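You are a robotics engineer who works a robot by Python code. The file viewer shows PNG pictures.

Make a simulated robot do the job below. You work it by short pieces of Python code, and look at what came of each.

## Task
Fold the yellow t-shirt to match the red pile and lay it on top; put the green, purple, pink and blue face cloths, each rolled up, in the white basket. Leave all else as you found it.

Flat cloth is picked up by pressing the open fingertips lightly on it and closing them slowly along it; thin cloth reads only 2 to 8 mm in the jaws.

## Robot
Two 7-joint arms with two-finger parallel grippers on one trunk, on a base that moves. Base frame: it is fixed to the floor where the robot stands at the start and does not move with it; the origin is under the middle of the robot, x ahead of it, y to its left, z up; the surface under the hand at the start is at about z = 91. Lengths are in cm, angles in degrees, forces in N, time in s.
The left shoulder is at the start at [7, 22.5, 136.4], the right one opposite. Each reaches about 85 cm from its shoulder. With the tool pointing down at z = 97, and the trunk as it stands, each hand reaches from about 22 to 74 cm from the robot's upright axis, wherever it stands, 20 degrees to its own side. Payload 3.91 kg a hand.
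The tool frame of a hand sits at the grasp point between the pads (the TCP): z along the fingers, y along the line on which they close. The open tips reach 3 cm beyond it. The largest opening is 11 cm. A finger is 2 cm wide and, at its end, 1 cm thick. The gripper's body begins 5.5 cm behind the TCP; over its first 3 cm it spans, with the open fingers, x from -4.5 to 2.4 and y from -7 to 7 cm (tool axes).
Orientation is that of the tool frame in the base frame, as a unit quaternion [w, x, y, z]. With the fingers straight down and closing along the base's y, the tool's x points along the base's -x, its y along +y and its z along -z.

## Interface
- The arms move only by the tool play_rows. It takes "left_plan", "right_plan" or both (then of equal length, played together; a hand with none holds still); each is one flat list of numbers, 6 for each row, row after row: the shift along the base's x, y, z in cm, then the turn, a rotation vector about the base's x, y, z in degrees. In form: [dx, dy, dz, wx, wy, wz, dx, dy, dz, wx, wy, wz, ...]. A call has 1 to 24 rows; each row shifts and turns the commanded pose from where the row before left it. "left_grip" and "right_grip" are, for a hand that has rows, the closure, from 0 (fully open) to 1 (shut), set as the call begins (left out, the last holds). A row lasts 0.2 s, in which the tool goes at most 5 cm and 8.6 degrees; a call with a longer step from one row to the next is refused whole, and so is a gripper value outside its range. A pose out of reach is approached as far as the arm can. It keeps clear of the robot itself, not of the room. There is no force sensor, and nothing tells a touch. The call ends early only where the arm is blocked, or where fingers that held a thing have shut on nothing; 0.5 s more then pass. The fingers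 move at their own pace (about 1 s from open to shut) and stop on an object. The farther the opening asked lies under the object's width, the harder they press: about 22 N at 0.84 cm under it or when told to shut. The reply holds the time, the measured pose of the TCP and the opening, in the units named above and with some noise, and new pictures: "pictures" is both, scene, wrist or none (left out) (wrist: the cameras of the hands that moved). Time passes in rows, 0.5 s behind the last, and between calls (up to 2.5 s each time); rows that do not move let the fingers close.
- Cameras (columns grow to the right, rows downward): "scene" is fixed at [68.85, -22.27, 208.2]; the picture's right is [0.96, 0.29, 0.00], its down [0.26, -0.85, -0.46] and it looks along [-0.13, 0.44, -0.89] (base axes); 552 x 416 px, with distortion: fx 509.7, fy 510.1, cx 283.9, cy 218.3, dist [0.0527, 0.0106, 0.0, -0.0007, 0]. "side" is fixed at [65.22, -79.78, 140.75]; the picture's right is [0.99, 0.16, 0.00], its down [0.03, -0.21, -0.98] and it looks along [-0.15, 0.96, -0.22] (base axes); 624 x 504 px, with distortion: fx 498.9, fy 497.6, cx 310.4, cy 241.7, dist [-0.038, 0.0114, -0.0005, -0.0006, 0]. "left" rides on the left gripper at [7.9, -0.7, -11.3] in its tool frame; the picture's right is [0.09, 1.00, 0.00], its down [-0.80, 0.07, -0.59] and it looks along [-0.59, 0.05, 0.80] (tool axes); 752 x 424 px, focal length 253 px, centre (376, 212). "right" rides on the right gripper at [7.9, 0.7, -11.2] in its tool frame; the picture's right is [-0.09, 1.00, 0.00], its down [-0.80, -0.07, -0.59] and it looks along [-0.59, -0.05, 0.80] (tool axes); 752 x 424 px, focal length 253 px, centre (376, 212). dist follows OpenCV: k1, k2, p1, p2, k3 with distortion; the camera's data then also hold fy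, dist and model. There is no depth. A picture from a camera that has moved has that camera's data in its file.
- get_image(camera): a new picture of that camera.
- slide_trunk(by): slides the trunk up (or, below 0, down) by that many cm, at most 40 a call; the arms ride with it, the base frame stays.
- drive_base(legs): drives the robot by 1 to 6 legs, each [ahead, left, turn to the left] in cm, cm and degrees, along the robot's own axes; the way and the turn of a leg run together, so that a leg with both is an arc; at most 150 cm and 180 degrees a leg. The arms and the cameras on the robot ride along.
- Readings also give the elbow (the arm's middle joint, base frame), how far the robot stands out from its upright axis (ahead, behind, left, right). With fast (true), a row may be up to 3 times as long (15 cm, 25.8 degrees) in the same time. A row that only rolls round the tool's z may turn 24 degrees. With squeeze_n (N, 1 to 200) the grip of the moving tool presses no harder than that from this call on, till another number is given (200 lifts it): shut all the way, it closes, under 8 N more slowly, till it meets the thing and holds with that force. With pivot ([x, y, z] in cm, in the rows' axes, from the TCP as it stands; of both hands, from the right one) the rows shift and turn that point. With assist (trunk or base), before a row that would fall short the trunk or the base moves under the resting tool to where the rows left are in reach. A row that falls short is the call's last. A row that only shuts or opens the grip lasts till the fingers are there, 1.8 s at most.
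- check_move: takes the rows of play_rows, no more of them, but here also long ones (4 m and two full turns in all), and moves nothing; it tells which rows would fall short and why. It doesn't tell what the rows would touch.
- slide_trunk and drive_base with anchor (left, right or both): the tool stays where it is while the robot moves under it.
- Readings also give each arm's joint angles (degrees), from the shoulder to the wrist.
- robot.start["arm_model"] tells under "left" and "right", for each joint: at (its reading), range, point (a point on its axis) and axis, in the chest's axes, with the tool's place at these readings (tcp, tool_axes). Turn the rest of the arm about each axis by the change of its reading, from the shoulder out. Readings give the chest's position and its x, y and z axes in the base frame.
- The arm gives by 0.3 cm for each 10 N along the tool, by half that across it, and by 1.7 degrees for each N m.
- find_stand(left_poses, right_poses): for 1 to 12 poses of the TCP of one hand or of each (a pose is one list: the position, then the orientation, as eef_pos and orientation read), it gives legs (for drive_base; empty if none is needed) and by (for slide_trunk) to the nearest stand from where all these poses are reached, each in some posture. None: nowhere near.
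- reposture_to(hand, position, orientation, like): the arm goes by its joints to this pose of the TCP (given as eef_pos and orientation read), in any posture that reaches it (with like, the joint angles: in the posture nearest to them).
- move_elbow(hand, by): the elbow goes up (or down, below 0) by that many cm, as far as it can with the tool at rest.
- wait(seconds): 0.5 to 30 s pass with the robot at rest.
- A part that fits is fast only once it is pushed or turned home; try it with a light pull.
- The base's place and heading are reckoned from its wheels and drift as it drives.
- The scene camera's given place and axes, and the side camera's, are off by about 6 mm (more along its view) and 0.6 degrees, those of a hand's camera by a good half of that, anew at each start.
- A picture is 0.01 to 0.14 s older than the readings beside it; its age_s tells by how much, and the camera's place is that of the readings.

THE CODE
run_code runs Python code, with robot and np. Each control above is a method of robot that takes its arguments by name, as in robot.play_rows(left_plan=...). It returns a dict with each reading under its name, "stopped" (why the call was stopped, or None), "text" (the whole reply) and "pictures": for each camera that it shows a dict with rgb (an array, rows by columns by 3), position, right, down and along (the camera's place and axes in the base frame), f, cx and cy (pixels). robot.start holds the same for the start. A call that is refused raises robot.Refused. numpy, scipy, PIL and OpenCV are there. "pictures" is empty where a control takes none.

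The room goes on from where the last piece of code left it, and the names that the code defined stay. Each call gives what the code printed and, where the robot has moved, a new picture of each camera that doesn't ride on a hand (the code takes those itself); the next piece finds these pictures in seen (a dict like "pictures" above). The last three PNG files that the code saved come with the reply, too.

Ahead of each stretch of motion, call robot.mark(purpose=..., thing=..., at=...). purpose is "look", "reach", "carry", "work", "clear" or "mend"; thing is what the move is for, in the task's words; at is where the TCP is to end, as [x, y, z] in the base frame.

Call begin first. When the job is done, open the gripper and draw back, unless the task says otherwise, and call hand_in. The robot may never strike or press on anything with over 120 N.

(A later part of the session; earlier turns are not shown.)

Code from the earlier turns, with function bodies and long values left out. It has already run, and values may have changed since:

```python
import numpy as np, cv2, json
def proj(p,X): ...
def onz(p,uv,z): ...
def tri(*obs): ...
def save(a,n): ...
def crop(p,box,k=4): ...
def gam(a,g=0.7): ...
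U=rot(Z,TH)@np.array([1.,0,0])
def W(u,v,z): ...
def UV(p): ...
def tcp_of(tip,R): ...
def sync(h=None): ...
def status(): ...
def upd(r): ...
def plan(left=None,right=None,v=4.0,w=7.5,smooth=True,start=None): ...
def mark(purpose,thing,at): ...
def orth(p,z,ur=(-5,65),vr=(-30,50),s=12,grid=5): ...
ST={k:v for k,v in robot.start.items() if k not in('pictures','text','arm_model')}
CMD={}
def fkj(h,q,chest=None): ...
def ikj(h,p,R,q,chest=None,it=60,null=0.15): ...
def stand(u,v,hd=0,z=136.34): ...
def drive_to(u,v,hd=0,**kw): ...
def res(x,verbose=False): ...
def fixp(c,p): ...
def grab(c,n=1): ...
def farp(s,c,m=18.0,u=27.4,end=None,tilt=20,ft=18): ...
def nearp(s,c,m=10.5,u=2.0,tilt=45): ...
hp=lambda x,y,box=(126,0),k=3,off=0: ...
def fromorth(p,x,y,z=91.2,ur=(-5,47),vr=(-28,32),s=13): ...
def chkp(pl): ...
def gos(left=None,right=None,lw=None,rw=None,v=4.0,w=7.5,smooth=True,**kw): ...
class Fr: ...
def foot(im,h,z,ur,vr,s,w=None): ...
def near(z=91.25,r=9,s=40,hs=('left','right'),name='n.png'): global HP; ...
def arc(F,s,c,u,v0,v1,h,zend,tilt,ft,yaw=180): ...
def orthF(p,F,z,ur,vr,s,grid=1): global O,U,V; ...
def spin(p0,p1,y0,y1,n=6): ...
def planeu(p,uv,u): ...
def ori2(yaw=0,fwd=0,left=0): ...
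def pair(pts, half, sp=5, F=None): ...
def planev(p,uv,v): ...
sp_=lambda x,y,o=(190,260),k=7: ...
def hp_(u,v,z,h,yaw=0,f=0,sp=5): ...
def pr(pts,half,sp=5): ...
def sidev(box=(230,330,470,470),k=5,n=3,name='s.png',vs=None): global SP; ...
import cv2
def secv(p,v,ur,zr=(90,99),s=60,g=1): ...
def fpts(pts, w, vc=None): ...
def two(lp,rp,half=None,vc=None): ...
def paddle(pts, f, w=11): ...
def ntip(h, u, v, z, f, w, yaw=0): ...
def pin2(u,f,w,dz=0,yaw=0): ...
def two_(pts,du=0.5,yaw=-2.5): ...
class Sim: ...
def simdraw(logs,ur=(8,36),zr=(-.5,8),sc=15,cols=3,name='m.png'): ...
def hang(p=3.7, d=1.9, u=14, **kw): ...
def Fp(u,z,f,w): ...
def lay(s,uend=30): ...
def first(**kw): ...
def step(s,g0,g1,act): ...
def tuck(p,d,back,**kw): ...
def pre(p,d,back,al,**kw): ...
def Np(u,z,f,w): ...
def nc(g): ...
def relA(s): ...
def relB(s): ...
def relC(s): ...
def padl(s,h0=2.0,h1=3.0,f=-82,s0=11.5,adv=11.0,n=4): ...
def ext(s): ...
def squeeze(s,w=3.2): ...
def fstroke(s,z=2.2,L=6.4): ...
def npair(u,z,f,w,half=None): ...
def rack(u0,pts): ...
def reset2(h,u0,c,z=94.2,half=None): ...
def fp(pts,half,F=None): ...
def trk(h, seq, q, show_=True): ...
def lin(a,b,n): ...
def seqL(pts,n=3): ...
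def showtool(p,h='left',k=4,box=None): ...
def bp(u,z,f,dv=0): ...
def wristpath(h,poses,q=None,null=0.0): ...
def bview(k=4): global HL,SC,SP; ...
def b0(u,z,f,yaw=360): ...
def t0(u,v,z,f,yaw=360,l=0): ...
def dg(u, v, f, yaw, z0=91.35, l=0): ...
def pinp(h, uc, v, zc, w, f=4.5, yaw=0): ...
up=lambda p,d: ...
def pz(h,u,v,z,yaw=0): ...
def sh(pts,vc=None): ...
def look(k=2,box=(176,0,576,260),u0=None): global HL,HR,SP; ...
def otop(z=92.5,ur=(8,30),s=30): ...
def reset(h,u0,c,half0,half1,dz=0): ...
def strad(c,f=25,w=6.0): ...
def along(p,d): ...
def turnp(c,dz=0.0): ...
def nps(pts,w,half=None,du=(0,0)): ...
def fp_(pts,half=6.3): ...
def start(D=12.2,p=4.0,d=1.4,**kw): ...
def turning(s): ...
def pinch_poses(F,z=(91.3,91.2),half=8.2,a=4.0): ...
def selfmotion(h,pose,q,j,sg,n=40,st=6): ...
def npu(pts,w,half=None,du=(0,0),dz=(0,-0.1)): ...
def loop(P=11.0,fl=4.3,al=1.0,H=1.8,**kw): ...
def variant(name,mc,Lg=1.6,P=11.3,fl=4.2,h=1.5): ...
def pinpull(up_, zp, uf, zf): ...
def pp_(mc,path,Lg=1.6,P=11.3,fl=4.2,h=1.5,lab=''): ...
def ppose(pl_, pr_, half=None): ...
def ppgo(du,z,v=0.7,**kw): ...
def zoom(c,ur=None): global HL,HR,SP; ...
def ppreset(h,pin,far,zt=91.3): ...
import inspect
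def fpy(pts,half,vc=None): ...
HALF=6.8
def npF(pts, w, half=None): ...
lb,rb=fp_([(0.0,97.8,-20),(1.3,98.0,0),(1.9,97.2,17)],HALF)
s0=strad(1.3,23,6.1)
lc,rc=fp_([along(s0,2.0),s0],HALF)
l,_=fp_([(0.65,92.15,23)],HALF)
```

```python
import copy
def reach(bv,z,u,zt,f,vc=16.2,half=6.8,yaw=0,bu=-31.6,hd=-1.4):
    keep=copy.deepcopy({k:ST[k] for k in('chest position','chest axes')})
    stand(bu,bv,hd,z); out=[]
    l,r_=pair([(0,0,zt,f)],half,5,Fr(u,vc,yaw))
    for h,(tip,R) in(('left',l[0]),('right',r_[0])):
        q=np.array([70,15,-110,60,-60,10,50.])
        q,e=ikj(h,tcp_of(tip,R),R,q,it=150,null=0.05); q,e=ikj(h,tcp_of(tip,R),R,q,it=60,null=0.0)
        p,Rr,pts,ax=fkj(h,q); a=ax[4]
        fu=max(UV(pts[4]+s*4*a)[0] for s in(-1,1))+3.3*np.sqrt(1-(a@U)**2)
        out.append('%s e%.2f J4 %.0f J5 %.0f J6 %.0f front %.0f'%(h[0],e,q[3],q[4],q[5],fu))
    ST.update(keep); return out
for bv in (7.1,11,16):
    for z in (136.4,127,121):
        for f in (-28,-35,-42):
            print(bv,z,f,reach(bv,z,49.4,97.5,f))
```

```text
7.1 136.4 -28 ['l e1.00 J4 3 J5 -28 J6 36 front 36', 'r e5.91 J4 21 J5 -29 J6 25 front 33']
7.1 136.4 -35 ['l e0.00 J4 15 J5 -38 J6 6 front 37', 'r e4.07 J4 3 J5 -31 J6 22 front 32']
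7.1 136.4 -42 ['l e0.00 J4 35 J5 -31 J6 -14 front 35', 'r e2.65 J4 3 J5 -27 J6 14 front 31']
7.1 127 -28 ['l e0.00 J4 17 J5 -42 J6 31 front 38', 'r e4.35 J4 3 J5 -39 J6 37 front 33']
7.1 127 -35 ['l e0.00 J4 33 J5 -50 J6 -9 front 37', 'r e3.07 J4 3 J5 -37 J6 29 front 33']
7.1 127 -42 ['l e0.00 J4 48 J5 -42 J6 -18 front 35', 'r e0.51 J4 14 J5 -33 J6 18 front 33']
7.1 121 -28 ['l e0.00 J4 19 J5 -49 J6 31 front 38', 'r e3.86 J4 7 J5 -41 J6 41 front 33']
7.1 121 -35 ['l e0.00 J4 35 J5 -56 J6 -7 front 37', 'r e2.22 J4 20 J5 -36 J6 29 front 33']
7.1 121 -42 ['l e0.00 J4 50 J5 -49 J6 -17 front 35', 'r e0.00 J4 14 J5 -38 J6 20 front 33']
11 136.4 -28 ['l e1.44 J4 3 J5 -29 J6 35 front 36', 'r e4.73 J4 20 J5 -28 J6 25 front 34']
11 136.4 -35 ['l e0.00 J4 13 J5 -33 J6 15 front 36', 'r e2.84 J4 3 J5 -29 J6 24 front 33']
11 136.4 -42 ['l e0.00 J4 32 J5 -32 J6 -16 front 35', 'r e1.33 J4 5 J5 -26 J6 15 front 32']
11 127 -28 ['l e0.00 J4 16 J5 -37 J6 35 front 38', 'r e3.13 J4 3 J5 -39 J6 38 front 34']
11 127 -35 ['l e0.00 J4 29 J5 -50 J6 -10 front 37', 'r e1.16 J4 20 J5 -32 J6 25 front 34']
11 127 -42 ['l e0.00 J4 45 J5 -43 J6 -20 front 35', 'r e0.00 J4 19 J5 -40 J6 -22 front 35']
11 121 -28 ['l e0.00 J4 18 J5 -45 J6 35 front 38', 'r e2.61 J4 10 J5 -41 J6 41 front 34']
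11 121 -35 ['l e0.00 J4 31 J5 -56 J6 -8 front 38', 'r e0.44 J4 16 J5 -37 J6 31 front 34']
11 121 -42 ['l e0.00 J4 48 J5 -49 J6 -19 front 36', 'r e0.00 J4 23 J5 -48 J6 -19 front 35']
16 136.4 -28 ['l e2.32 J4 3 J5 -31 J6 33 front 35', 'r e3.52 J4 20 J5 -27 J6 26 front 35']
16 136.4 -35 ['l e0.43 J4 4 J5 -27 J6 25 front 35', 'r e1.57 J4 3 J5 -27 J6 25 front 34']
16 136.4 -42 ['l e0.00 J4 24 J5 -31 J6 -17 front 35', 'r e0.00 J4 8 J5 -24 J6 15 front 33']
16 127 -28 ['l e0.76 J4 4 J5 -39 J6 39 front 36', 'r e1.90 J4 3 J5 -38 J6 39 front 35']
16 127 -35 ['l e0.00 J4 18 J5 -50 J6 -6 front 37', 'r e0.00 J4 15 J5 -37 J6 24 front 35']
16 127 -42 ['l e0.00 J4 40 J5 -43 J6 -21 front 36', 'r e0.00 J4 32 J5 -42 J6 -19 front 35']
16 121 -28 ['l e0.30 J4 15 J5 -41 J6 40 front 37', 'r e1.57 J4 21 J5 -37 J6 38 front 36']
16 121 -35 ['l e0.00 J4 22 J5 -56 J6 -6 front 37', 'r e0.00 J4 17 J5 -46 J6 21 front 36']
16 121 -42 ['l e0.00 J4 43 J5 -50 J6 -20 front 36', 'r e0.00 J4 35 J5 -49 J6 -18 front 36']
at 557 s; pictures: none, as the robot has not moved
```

```python
for bv in (13,14.5,16):
    for z in (130,126):
        for f in (-30,-33,-36):
            print(bv,z,f,reach(bv,z,49.4,98,f,vc=14.0,yaw=3))
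SP=grab('side',4); SC=grab('scene',4)
save(np.hstack([gam(crop(SP,(430,135,560,265),7),.85),gam(crop(SC,(370,220,470,402),5),.85)]),'a.png')
```

```text
13 130 -30 ['l e0.02 J4 11 J5 -36 J6 32 front 36', 'r e1.93 J4 3 J5 -34 J6 37 front 35']
13 130 -33 ['l e0.00 J4 15 J5 -45 J6 13 front 37', 'r e1.05 J4 3 J5 -32 J6 33 front 35']
13 130 -36 ['l e0.00 J4 24 J5 -47 J6 -15 front 37', 'r e0.08 J4 9 J5 -29 J6 28 front 35']
13 126 -30 ['l e0.00 J4 17 J5 -43 J6 28 front 37', 'r e1.46 J4 5 J5 -36 J6 39 front 35']
13 126 -33 ['l e0.00 J4 16 J5 -52 J6 3 front 37', 'r e0.40 J4 15 J5 -32 J6 32 front 36']
13 126 -36 ['l e0.00 J4 29 J5 -52 J6 -16 front 37', 'r e0.00 J4 15 J5 -37 J6 23 front 36']
14.5 130 -30 ['l e0.32 J4 8 J5 -37 J6 32 front 36', 'r e1.62 J4 3 J5 -33 J6 37 front 35']
14.5 130 -33 ['l e0.00 J4 15 J5 -41 J6 20 front 36', 'r e0.68 J4 3 J5 -32 J6 34 front 35']
14.5 130 -36 ['l e0.00 J4 20 J5 -47 J6 -15 front 37', 'r e0.00 J4 13 J5 -32 J6 24 front 35']
14.5 126 -30 ['l e0.00 J4 16 J5 -39 J6 32 front 36', 'r e1.12 J4 7 J5 -35 J6 39 front 36']
14.5 126 -33 ['l e0.00 J4 16 J5 -49 J6 13 front 37', 'r e0.09 J4 11 J5 -33 J6 34 front 36']
14.5 126 -36 ['l e0.00 J4 25 J5 -51 J6 -15 front 37', 'r e0.00 J4 16 J5 -41 J6 18 front 36']
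16 130 -30 ['l e0.84 J4 3 J5 -39 J6 33 front 35', 'r e1.34 J4 3 J5 -33 J6 38 front 36']
16 130 -33 ['l e0.00 J4 14 J5 -36 J6 26 front 36', 'r e0.28 J4 7 J5 -30 J6 33 front 36']
16 130 -36 ['l e0.00 J4 12 J5 -47 J6 -5 front 36', 'r e0.00 J4 14 J5 -35 J6 20 front 36']
16 126 -30 ['l e0.24 J4 12 J5 -40 J6 33 front 36', 'r e0.86 J4 19 J5 -32 J6 35 front 36']
16 126 -33 ['l e0.00 J4 16 J5 -45 J6 21 front 36', 'r e0.00 J4 15 J5 -34 J6 32 front 36']
16 126 -36 ['l e0.00 J4 20 J5 -51 J6 -15 front 37', 'r e0.00 J4 17 J5 -44 J6 13 front 36']
at 557 s; pictures: a.png
```

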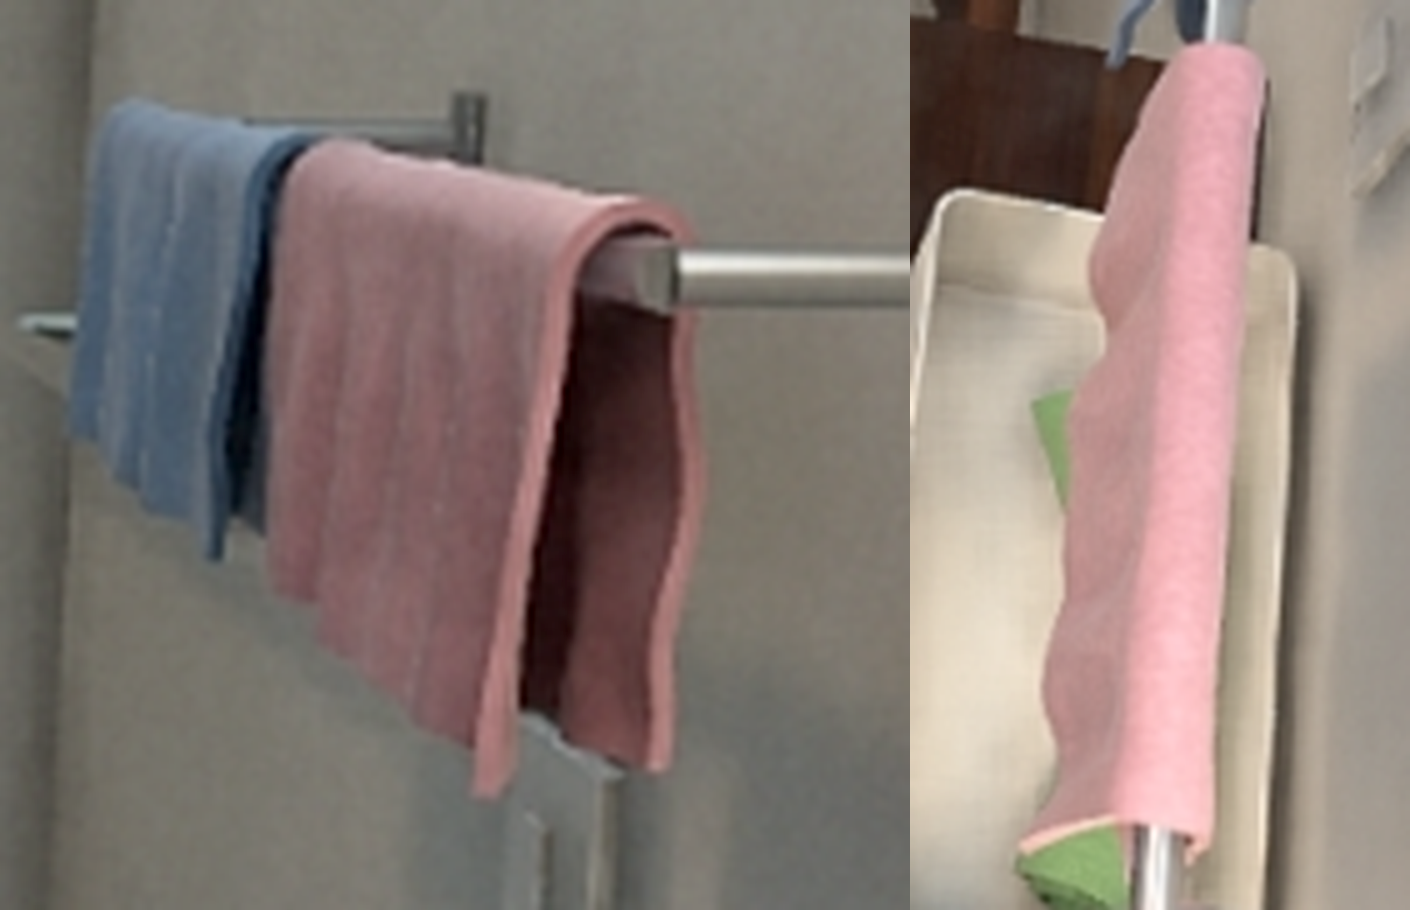

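```python
HALF=6.83; VC=5.55
l,r_=fpy([(17.3,96,20,-3),(19.5,106,6,-1),(25,115,-12,1),(29,119,-22,1.6)],HALF)
mark('carry','purple face cloth',W(49.4,14,98.3))
gos(l,r_,v=3.5,w=7)
status(); HL=grab('left',2); HR=grab('right',2); SP=grab('side',2)
save(np.hstack([gam(crop(HL,(176,0,576,260),2),.8),gam(crop(HR,(176,0,576,260),2),.8)]),'h.png')
save(secv(SP,VC-12,(22,36),(112,124),50),'a.png')
```

```text
left tip uvz [ 28.77  12.37 118.87] w 1.93 err [-0.04 -0.01 -0.13] 0.2 q [118.1, 22.4, -110.9, 89.9, -67.7, 6.7, 70.9] elb [33.5, 29.3, 149.3]
right tip uvz [ 29.08  -1.32 119.01] w 1.91 err [-0.1  -0.05  0.01] 0.3 q [118.3, 23.5, -111.8, 88.8, -65.3, 8.9, 63.3] elb [36.7, -35.6, 149.3]
t 560.2 chest [3.5, -4.53, 136.52] base [2.9, -4.81, 3.1]
at 560 s; pictures: scene, side, h.png, a.png
```

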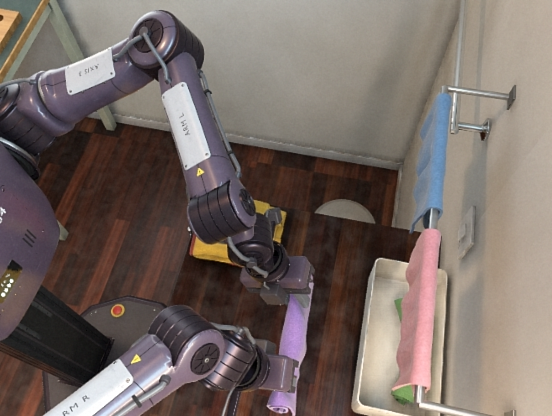

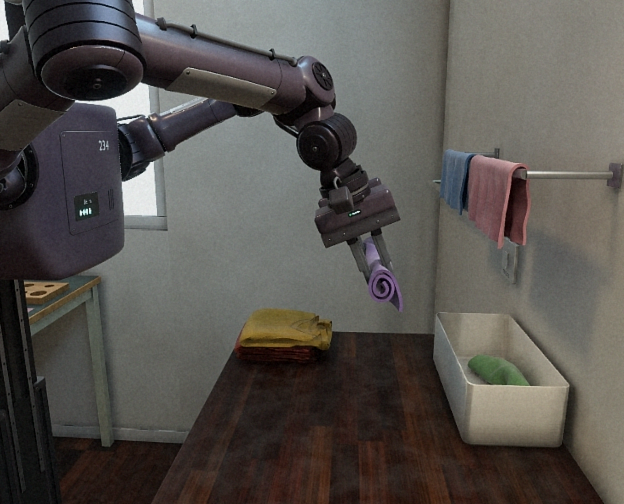

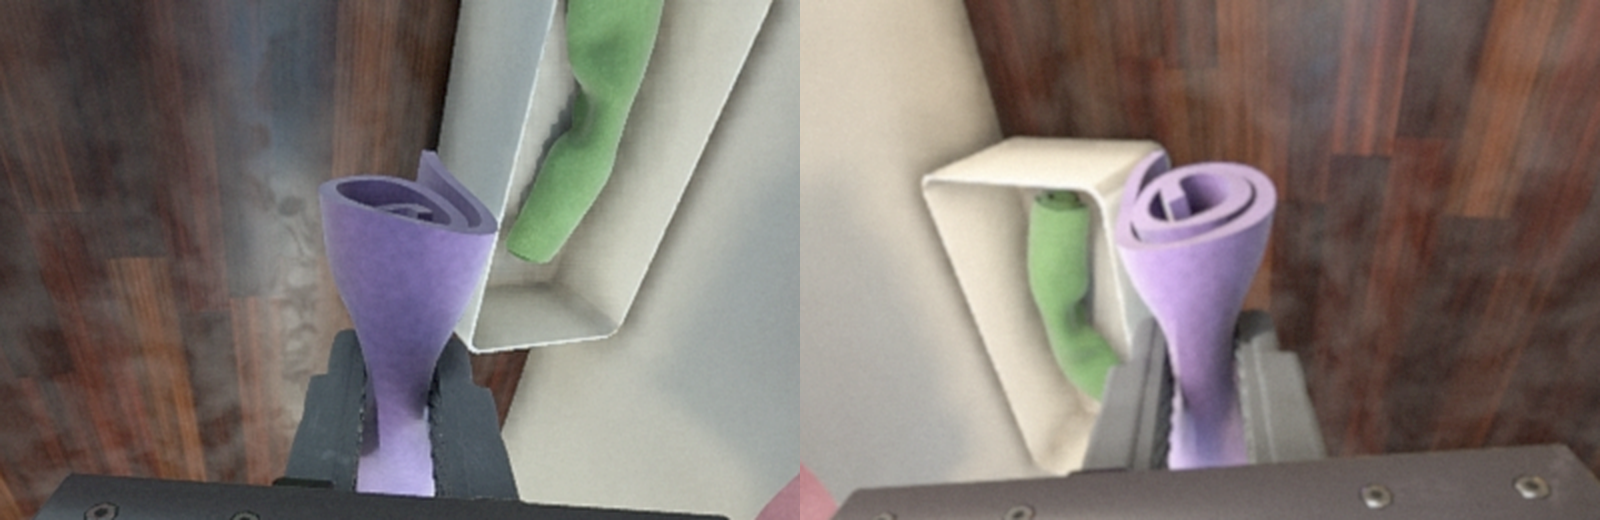

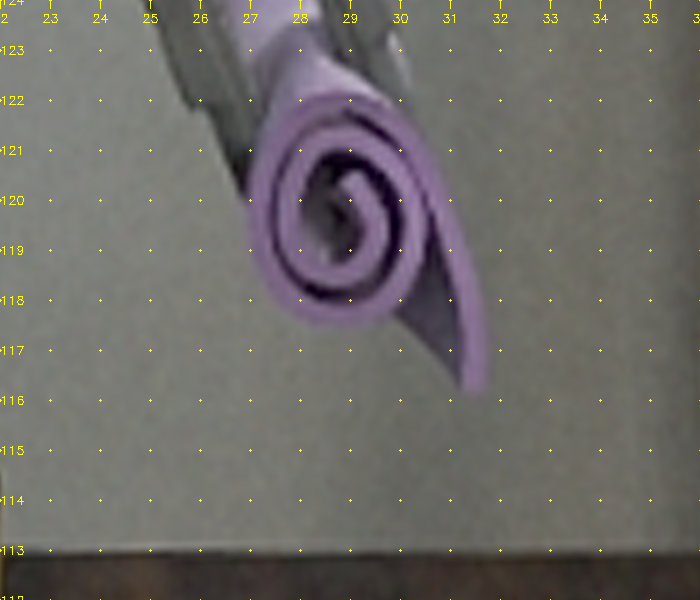

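```python
drive_to(-31.6,15.5,0)
r=upd(robot.slide_trunk(by=-10.5)); sync()
status()
l,r_=fpy([(38,108.5,-28,3),(45.5,106.5,-34,3),(48.2,102.5,-35,3),(49.4,98.4,-35,3)],HALF,14.0)
pl=plan(l,r_,3,6); print(chkp(pl))
print([UV(CMD[h][0]).round(2) for h in('left','right')])
```

```text
leg [0.04, 8.5, 1.4]
left tip uvz [ 28.74  22.32 108.47] w 1.93 err [0. 0. 0.] 0.0 q [118.1, 22.4, -110.7, 89.8, -67.9, 6.7, 70.8] elb [32.3, 38.5, 138.8]
right tip uvz [ 29.38   8.6  108.65] w 1.91 err [0. 0. 0.] 0.0 q [118.5, 23.6, -111.7, 88.8, -65.5, 9.0, 63.2] elb [36.9, -26.3, 138.8]
t 565.8 chest [2.94, 4.01, 125.97] base [1.92, 4.18, 4.3]
True
[array([ 27.61,  22.52, 111.24]), array([ 28.29,   8.29, 111.42])]
at 566 s; pictures: scene, side
```

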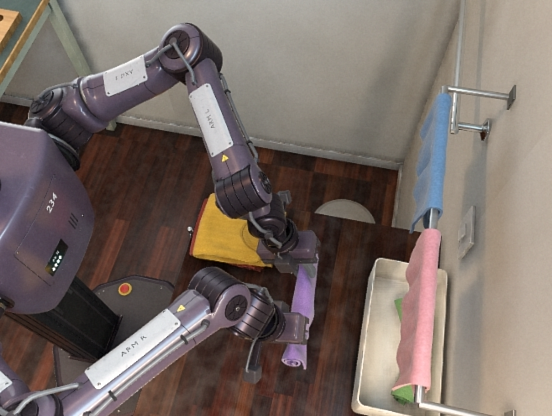

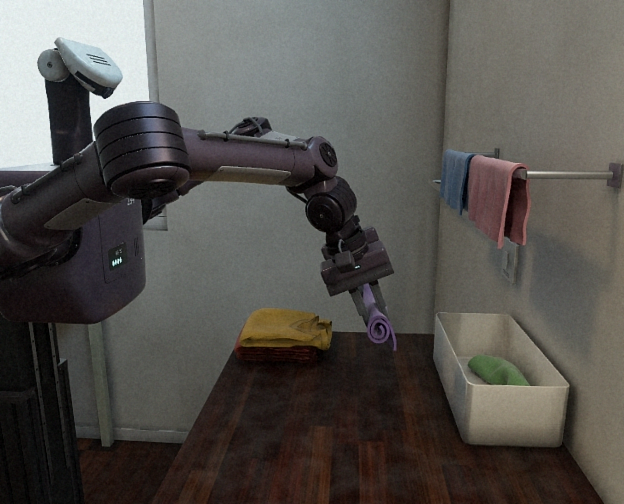

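```python
l,r_=fpy([(38,108.6,-28,3),(44,107.8,-33,3),(47.3,105.0,-35,3)],HALF,14.0)
gos(l,r_,v=3,w=6)
status()
def rimov(p):
    im=gam(p['rgb'],.85).copy(); k=2
    im=cv2.resize(im,None,fx=k,fy=k,interpolation=cv2.INTER_CUBIC)
    pts=[W(43.3,v,102) for v in np.arange(2,31,2)]+[W(58.7,v,102) for v in np.arange(2,31,2)]+[W(u,0.5,102) for u in np.arange(45,58,2)]+[W(u,31.9,102) for u in np.arange(45,58,2)]
    for x,y in np.asarray(proj(p,np.array(pts))):
        if abs(x)<2000 and abs(y)<2000: cv2.circle(im,(int((x+.5)*k),int((y+.5)*k)),2,(255,0,0),-1)
    return im
HL=grab('left',2); HR=grab('right',2); SP=grab('side',2)
save(rimov(HL),'h.png'); save(rimov(HR),'b.png'); save(rimov(SP)[400:950,700:1248],'a.png')
```

```text
left tip uvz [ 47.1   20.85 104.79] w 1.94 err [ 0.16  0.03 -0.21] 0.2 q [104.1, 1.1, -121.0, 43.4, -50.6, 7.9, 53.1] elb [37.0, 28.0, 132.4]
right tip uvz [ 47.8    7.23 104.91] w 1.89 err [ 0.14  0.07 -0.09] 0.2 q [104.1, 6.9, -120.4, 45.5, -47.2, 10.6, 44.3] elb [40.4, -17.6, 132.4]
t 568.9 chest [3.11, 4.01, 126.04] base [1.92, 4.18, 4.3]
at 569 s; pictures: scene, side, h.png, b.png, a.png
```

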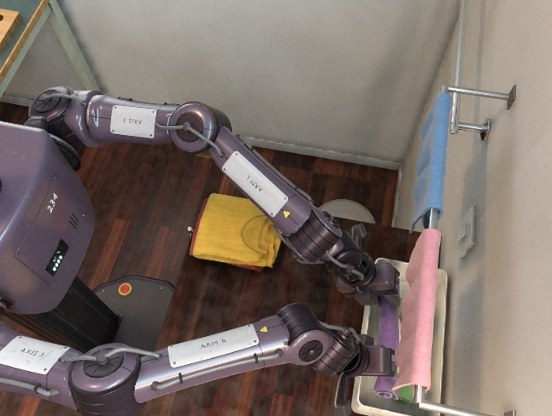

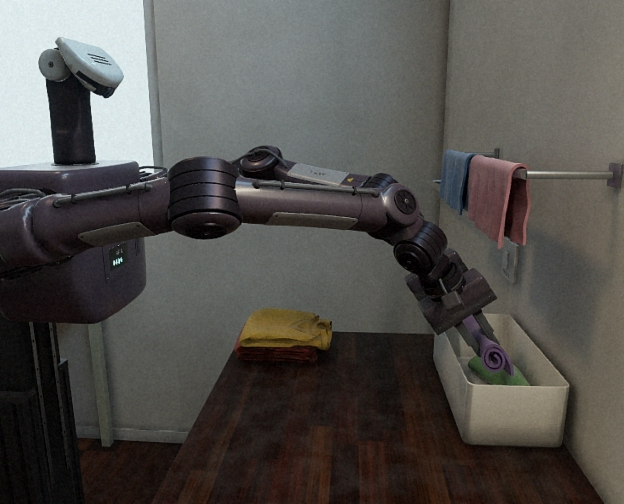

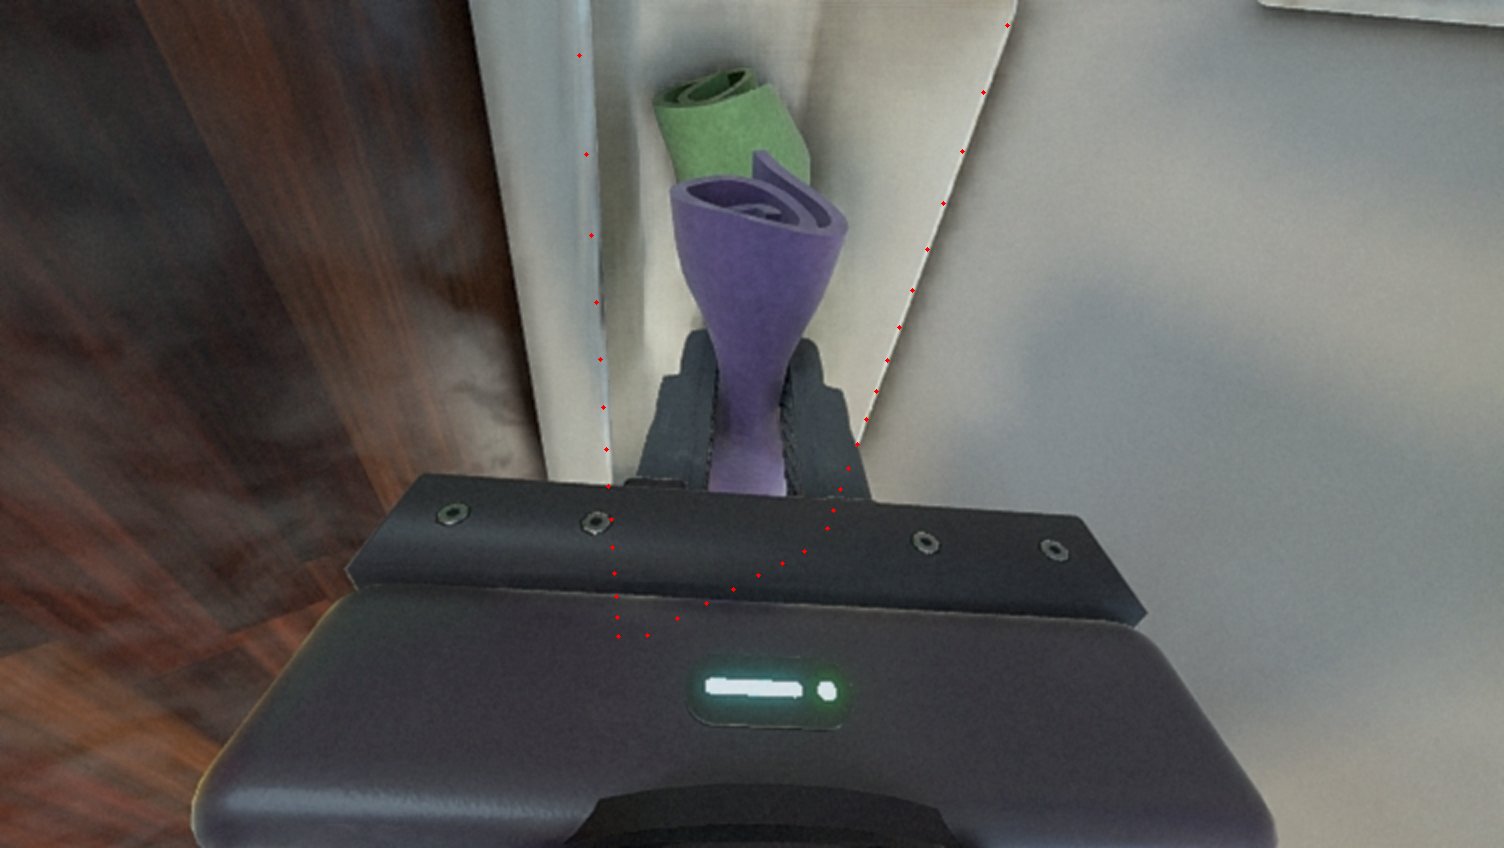

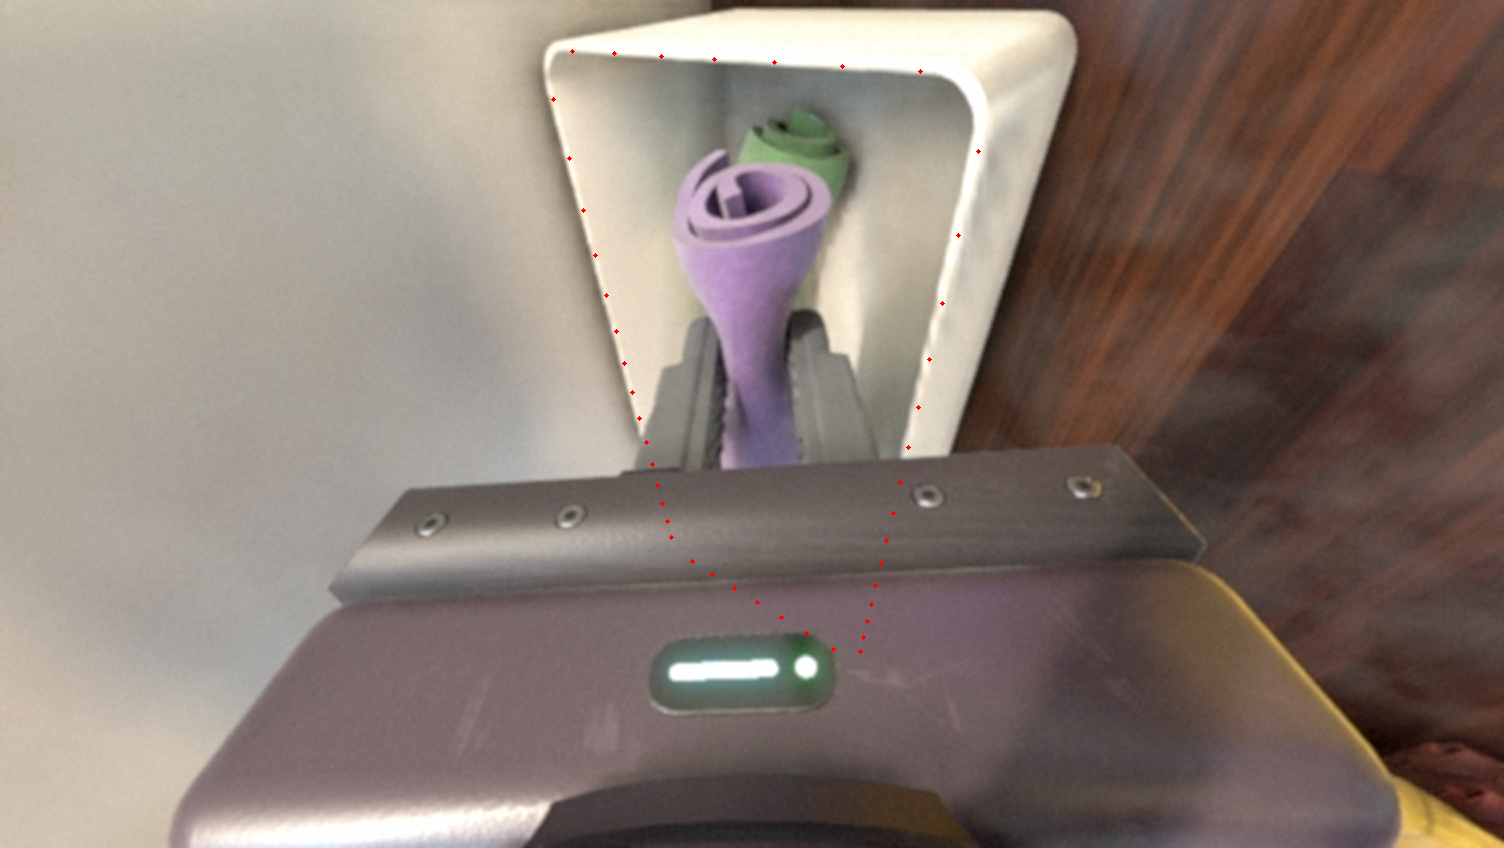

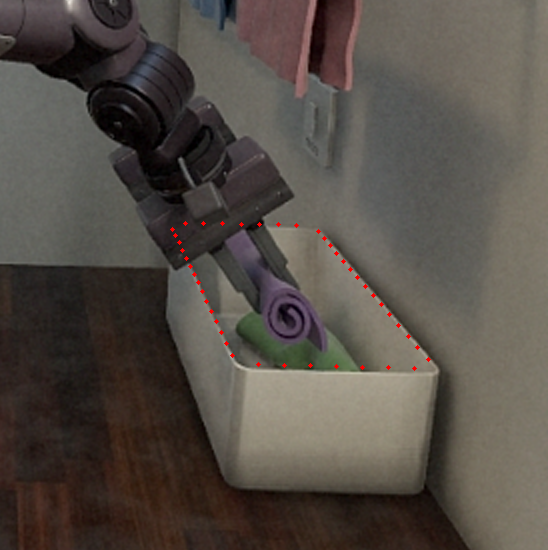

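```python
l,r_=fpy([(48.3,102.3,-35,2.5),(48.85,99.5,-35,2)],HALF,14.0)
gos(l,r_,v=1.6,w=5)
status()
HL=grab('left',2); HR=grab('right',2); SP=grab('side',2)
save(np.hstack([rimov(HL)[:600,400:1150],rimov(HR)[:600,400:1150]]),'h.png'); save(rimov(SP)[400:950,700:1248],'a.png')
```

```text
left tip uvz [48.71 20.9  99.43] w 1.94 err [ 0.09  0.07 -0.07] 0.2 q [96.2, -3.1, -123.4, 32.8, -45.7, 9.3, 49.5] elb [37.6, 25.9, 128.2]
right tip uvz [49.1   7.17 99.5 ] w 1.89 err [ 0.01 -0.01 -0.01] 0.2 q [96.7, 3.2, -121.6, 36.9, -43.2, 10.2, 42.9] elb [40.9, -15.7, 128.5]
t 571.2 chest [3.11, 4.01, 126.04] base [1.92, 4.18, 4.3]
at 572 s; pictures: scene, side, h.png, a.png
```

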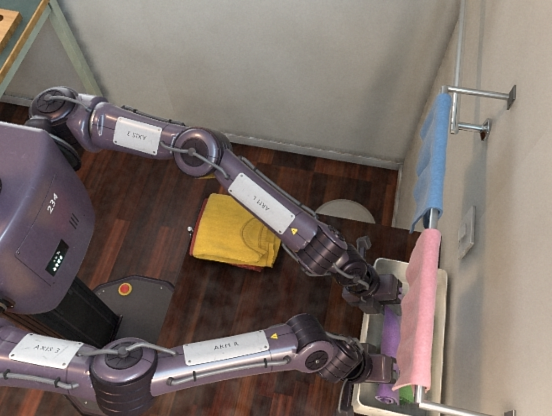

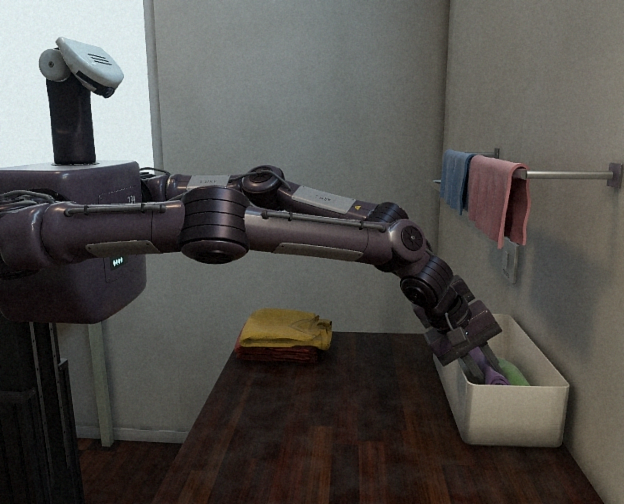

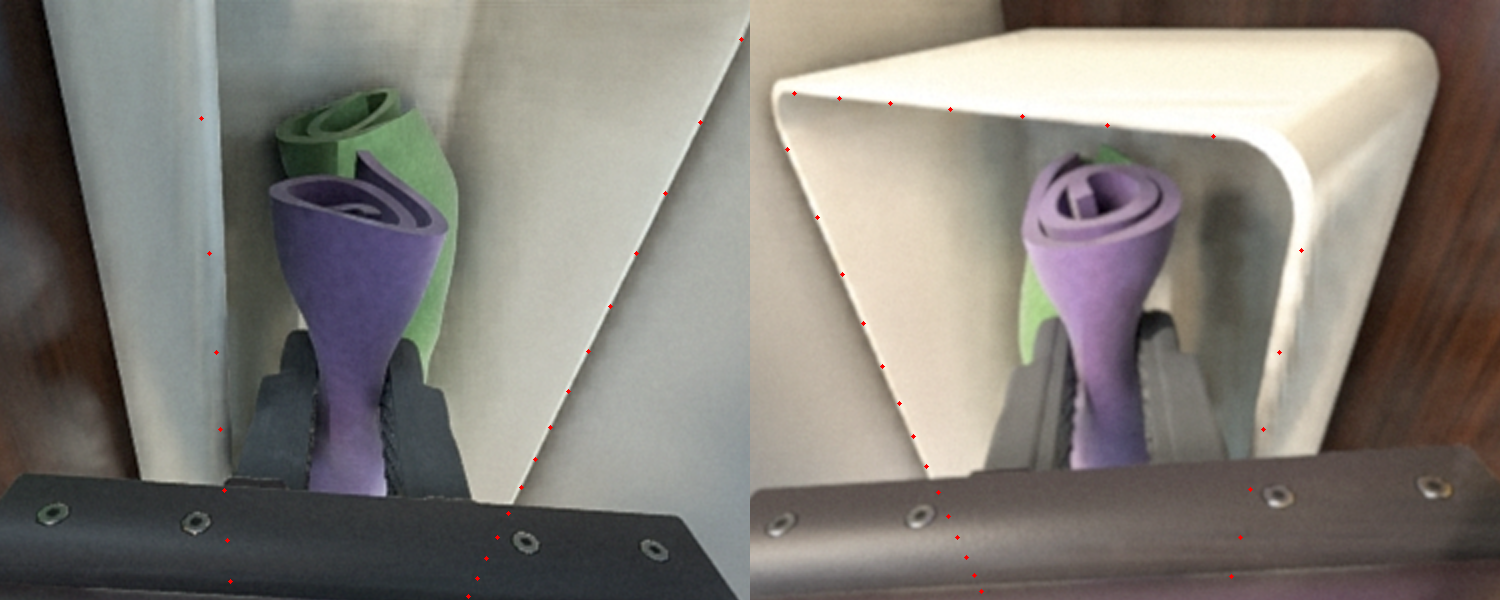

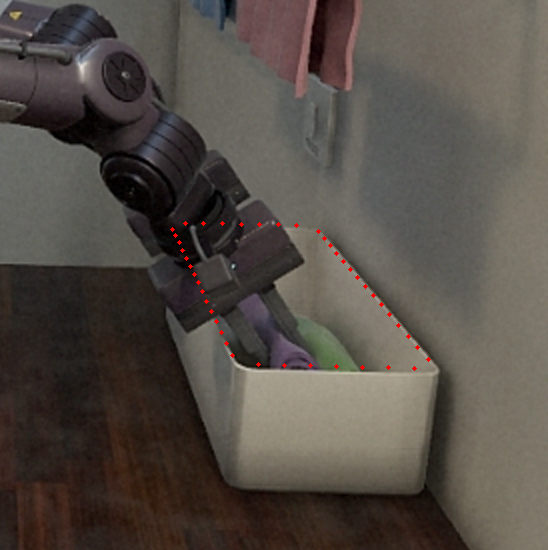

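```python
mark('clear','purple face cloth',W(45,14,107))
l,r_=fpy([(49.7,100.2,-35,2)],HALF,14.0)
gos(l,r_,lw=4.4,rw=4.4,v=1.2,w=5)
HL0=grab('left',1); HR0=grab('right',1)
l,r_=fpy([(48.0,103.2,-36,2),(45.0,107.0,-40,1)],HALF,14.0)
gos(l,r_,v=2.5,w=5)
status()
HL=grab('left',2); HR=grab('right',2); SP=grab('side',2)
save(np.hstack([rimov(HL0)[:600,400:1150],rimov(HR0)[:600,400:1150]]),'b.png')
save(np.hstack([rimov(HL)[:600,400:1150],rimov(HR)[:600,400:1150]]),'h.png'); 
SC=grab('scene',2); save(np.hstack([gam(crop(SC,(330,230,470,416),4),.85),gam(crop(SP,(420,264,580,450),4),.85)]),'a.png')
```

```text
left tip uvz [ 44.93  20.81 106.93] w 4.45 err [ 0.05 -0.02 -0.07] 0.2 q [108.8, 9.8, -118.3, 61.5, -48.8, -2.3, 56.3] elb [35.9, 32.49, 134.7]
right tip uvz [ 45.18   7.19 106.92] w 4.39 err [ 0.07  0.03 -0.07] 0.2 q [108.8, 15.4, -117.8, 64.0, -46.9, -1.5, 50.8] elb [39.6, -22.0, 134.6]
t 575.6 chest [3.11, 3.99, 125.96] base [1.92, 4.18, 4.3]
at 576 s; pictures: scene, side, b.png, h.png, a.png
```

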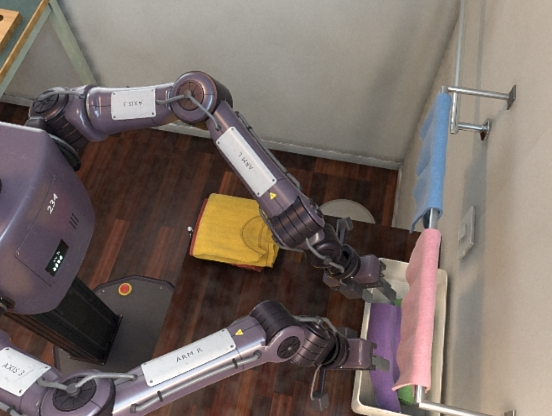

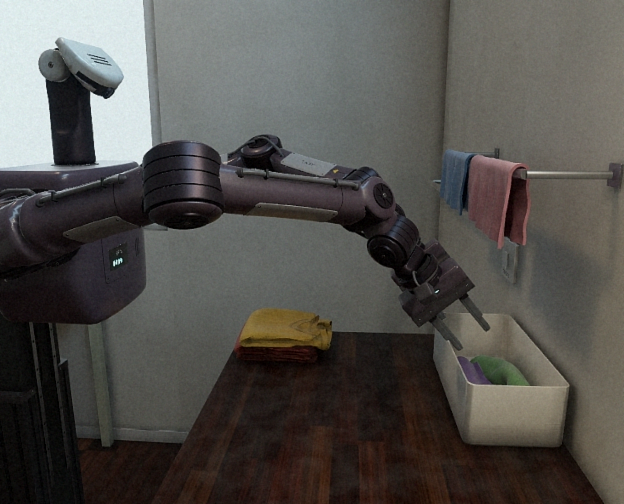

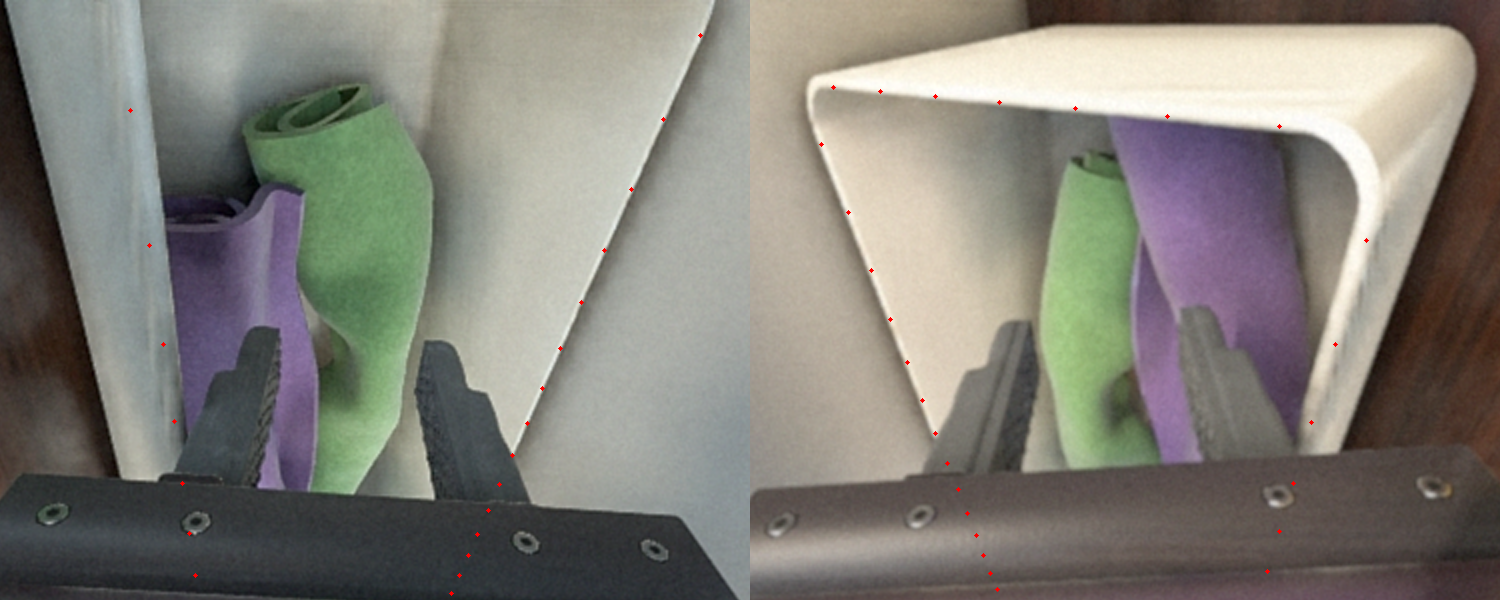

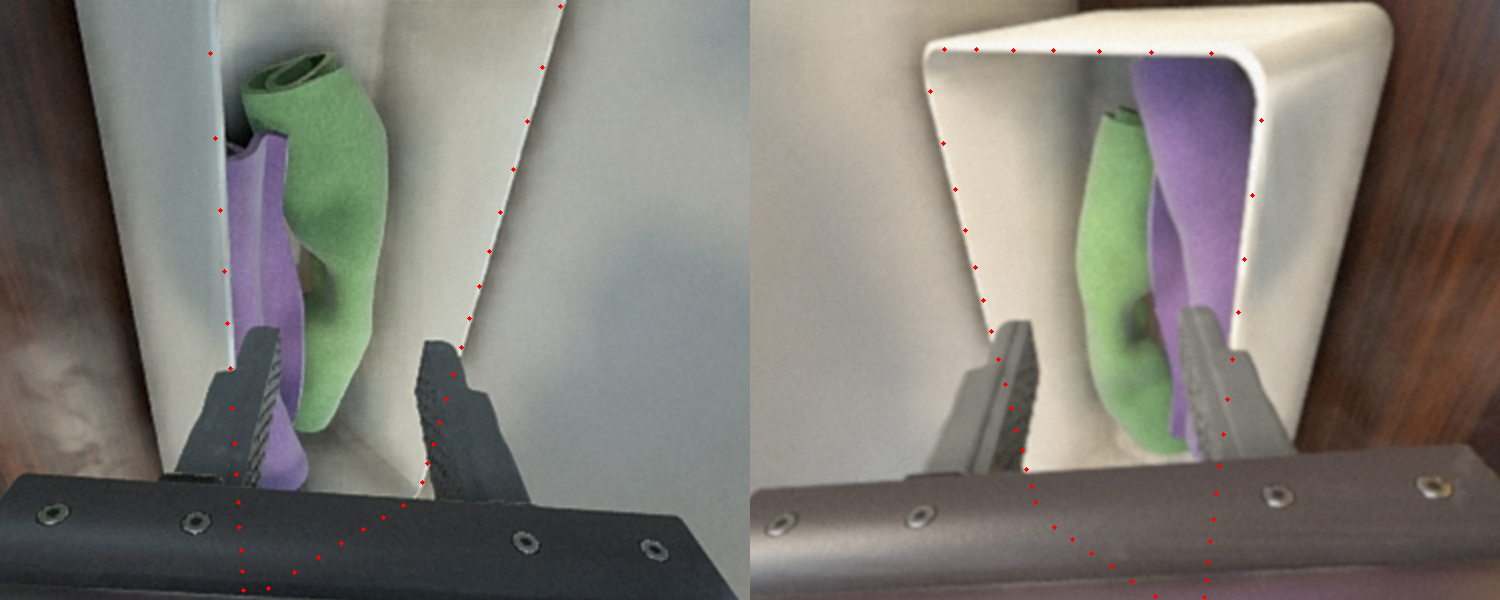

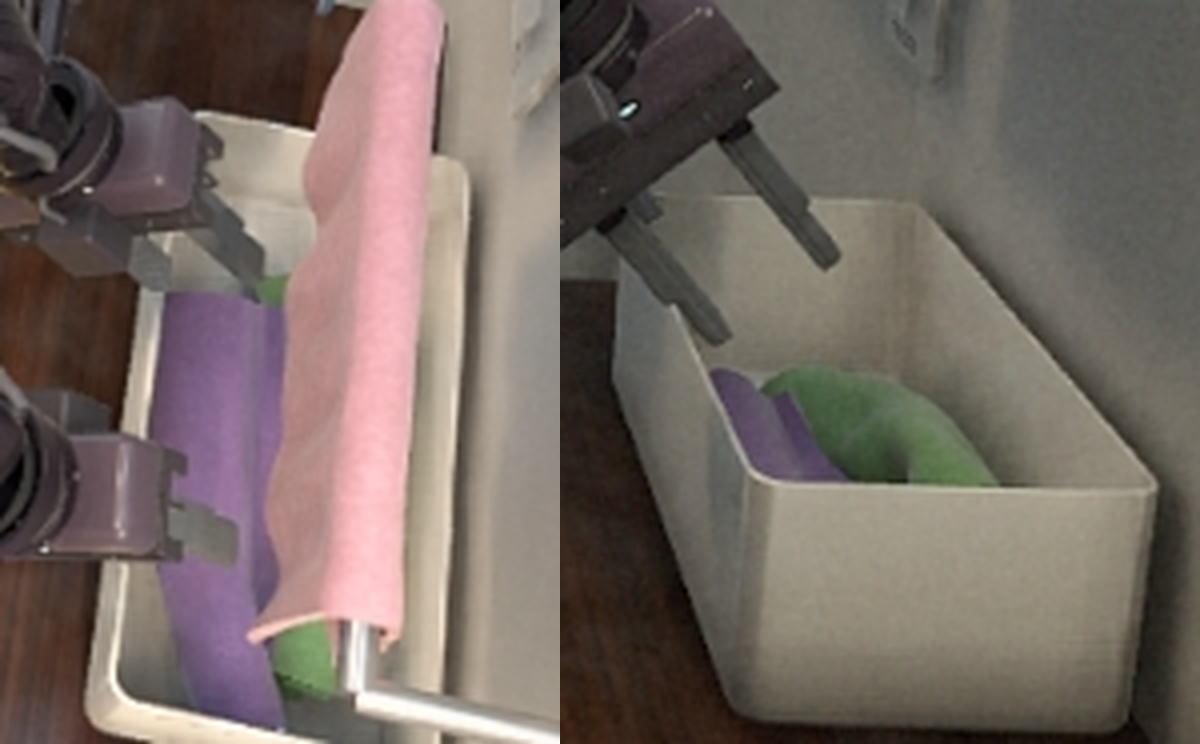

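```python
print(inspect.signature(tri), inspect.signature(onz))
SP=grab('side',4); SC=grab('scene',4)
def T(a,b):
    r=tri(SP,a,SC,b); return r
for nm,a,b in (('near R corner',(499.6,248.2),(392.4,390.4)),('near L corner',(468.9,220),(406.4,274.4)),('far R corner',(524,244.6),(427,391))):
    try: r=T(a,b); print(nm,r if not isinstance(r,np.ndarray) else UV(r).round(1), UV(r[0]).round(1) if isinstance(r,tuple) else '')
    except Exception as e: print(e)
a=orth(SC,124.2,(40,54),(-6,54),25); save(a,'a.png')
save(secv(SP,-1.2,(42,54),(120,138),45),'b.png')
```

```text
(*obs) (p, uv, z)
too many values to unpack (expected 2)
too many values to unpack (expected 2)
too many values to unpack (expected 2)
at 576 s; pictures: a.png, b.png
```

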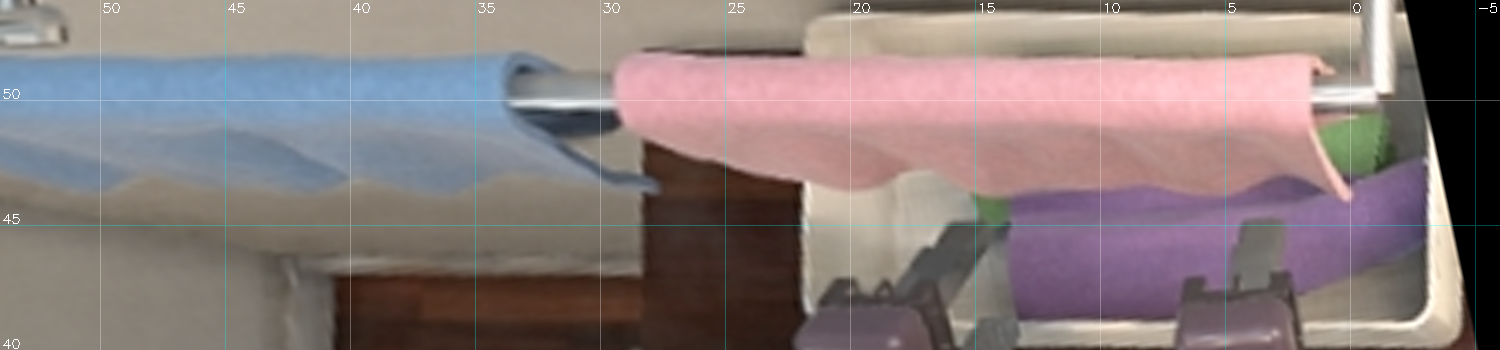

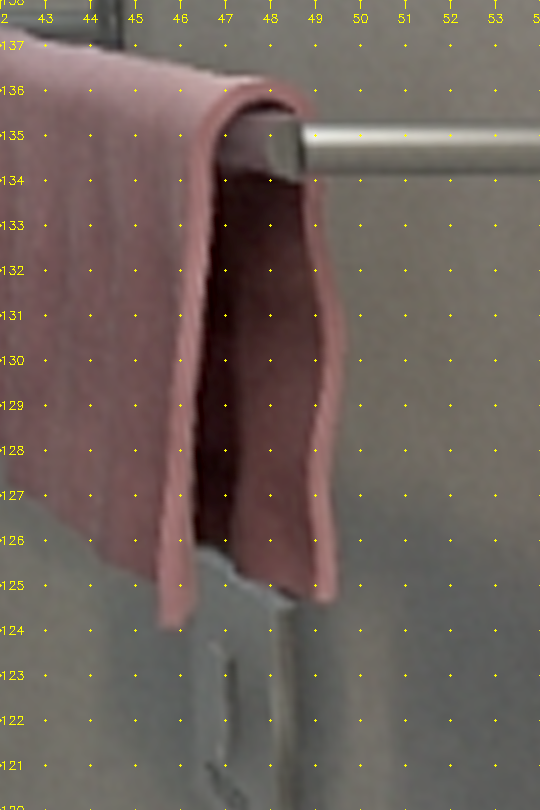

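```python
PV=11.8; PH=7.7
def hem_path(f,vc=PV,half=PH,u=47.9,z=126.0):
    a=np.radians(-f-90)
    d=np.array([np.cos(a),np.sin(a)])
    pre=np.array([u,z])-5*d
    return pair([(43,14.0-0.4*(14-vc),110,-60),(41.5,vc,115,-85),(42,vc,119,(f-85)/2),(pre[0],vc,pre[1],f),(u,vc,z,f)],half)
for f in (-125,-135):
    l,r_=hem_path(f)
    print(f); 
    pl=plan(l,r_,4,7.5); print(chkp(pl),len(pl['left']))
    wristpath('left',l,null=0.0); wristpath('right',r_,null=0.0)
```

```text
-125
True 14
[ 43.   20.8 110. ] [ 112.   19. -122.   84.  -37.  -29.   59.] 0.0 J5 [ 20.1  25.2 126.8] top 131.5 front 25.2 elb [  3.  46. 136.]
[ 41.5  19.5 115. ] [ 116.   17. -133.   95.  -16.  -57.   55.] 0.0 J5 [ 16.4  25.3 122.4] top 126.9 front 21.4 elb [  3.  46. 137.]
[ 42.   19.5 119. ] [ 112.   12. -146.   88.   31.  -71.   24.] 0.0 J5 [ 18.2  28.1 115.6] top 120.2 front 23.3 elb [  4.  43. 135.]
[ 43.8  19.5 123.1] [  94.    6. -145.   60.   74.  -62.  -11.] 0.0 J5 [ 24.2  28.2 107.8] top 112.6 front 29.4 elb [  6.  40. 126.]
[ 47.9  19.5 126. ] [  94.    6. -139.   53.   59.  -57.   -0.] 0.0 J5 [ 27.   28.  111.4] top 116.2 front 32.2 elb [  6.  40. 126.]
[ 43.    5.4 110. ] [ 112.   28. -121.   88.  -33.  -29.   52.] 0.0 J5 [ 19.9   0.8 126.6] top 131.1 front 25.1 elb [  2. -19. 135.]
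[ 41.5   4.1 115. ] [ 117.   30. -138.  100.    2.  -53.   38.] 0.0 J5 [ 16.   -2.9 121. ] top 125.3 front 21.1 elb [  0. -21. 137.]
[ 42.    4.1 119. ] [ 108.   25. -145.   91.   51.  -60.    4.] 0.0 J5 [ 17.7  -4.6 112.9] top 117.2 front 22.8 elb [  3. -19. 133.]
[ 43.8   4.1 123.1] [  95.   16. -145.   66.   78.  -55.  -12.] 0.0 J5 [ 23.5  -4.2 107.3] top 111.9 front 28.7 elb [  5. -14. 126.]
[ 47.9   4.1 126. ] [  95.   15. -141.   58.   64.  -52.   -1.] 0.0 J5 [ 26.6  -4.1 111. ] top 115.8 front 31.8 elb [  5. -14. 127.]
-135
True 15
[ 43.   20.8 110. ] [ 112.   19. -122.   84.  -37.  -29.   59.] 0.0 J5 [ 20.1  25.2 126.8] top 131.5 front 25.2 elb [  3.  46. 136.]
[ 41.5  19.5 115. ] [ 116.   17. -133.   95.  -16.  -57.   55.] 0.0 J5 [ 16.4  25.3 122.4] top 126.9 front 21.4 elb [  3.  46. 137.]
[ 42.   19.5 119. ] [ 118.   -1. -146.   87.  -30.  -79.   86.] 1.88 J5 [ 17.   20.3 119. ] top 123.9 front 22.1 elb [  3.  36. 138.]
[ 44.4  19.5 122.5] [ 100.  -12. -146.   56.  -71.  -98.  127.] 4.19 J5 [ 22.3  14.8 113.3] top 118.3 front 27.5 elb [  5.  31. 129.]
[ 47.9  19.5 126. ] [ 108.   -8. -146.   63.  -37.  -92.   94.] 6.34 J5 [ 23.1  17.5 118.5] top 123.6 front 28.3 elb [  5.  33. 134.]
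[ 43.    5.4 110. ] [ 112.   28. -121.   88.  -33.  -29.   52.] 0.0 J5 [ 19.9   0.8 126.6] top 131.1 front 25.1 elb [  2. -19. 135.]
[ 41.5   4.1 115. ] [ 117.   30. -138.  100.    2.  -53.   38.] 0.0 J5 [ 16.   -2.9 121. ] top 125.3 front 21.1 elb [  0. -21. 137.]
[ 42.    4.1 119. ] [ 103.   23. -145.   85.   64.  -59.   -6.] 0.0 J5 [ 18.6  -4.5 109.8] top 114.0 front 23.7 elb [  4. -18. 130.]
[ 44.4   4.1 122.5] [  81.   11. -137.   44.   83.  -45.  -14.] 0.0 J5 [ 26.3  -3.4 102.7] top 107.4 front 31.5 elb [  5. -11. 120.]
[ 47.9   4.1 126. ] [  83.    9. -134.   37.   72.  -43.   -4.] 0.0 J5 [ 29.1  -3.4 106.7] top 111.6 front 34.1 elb [  5. -10. 121.]
at 576 s; pictures: scene, side
```

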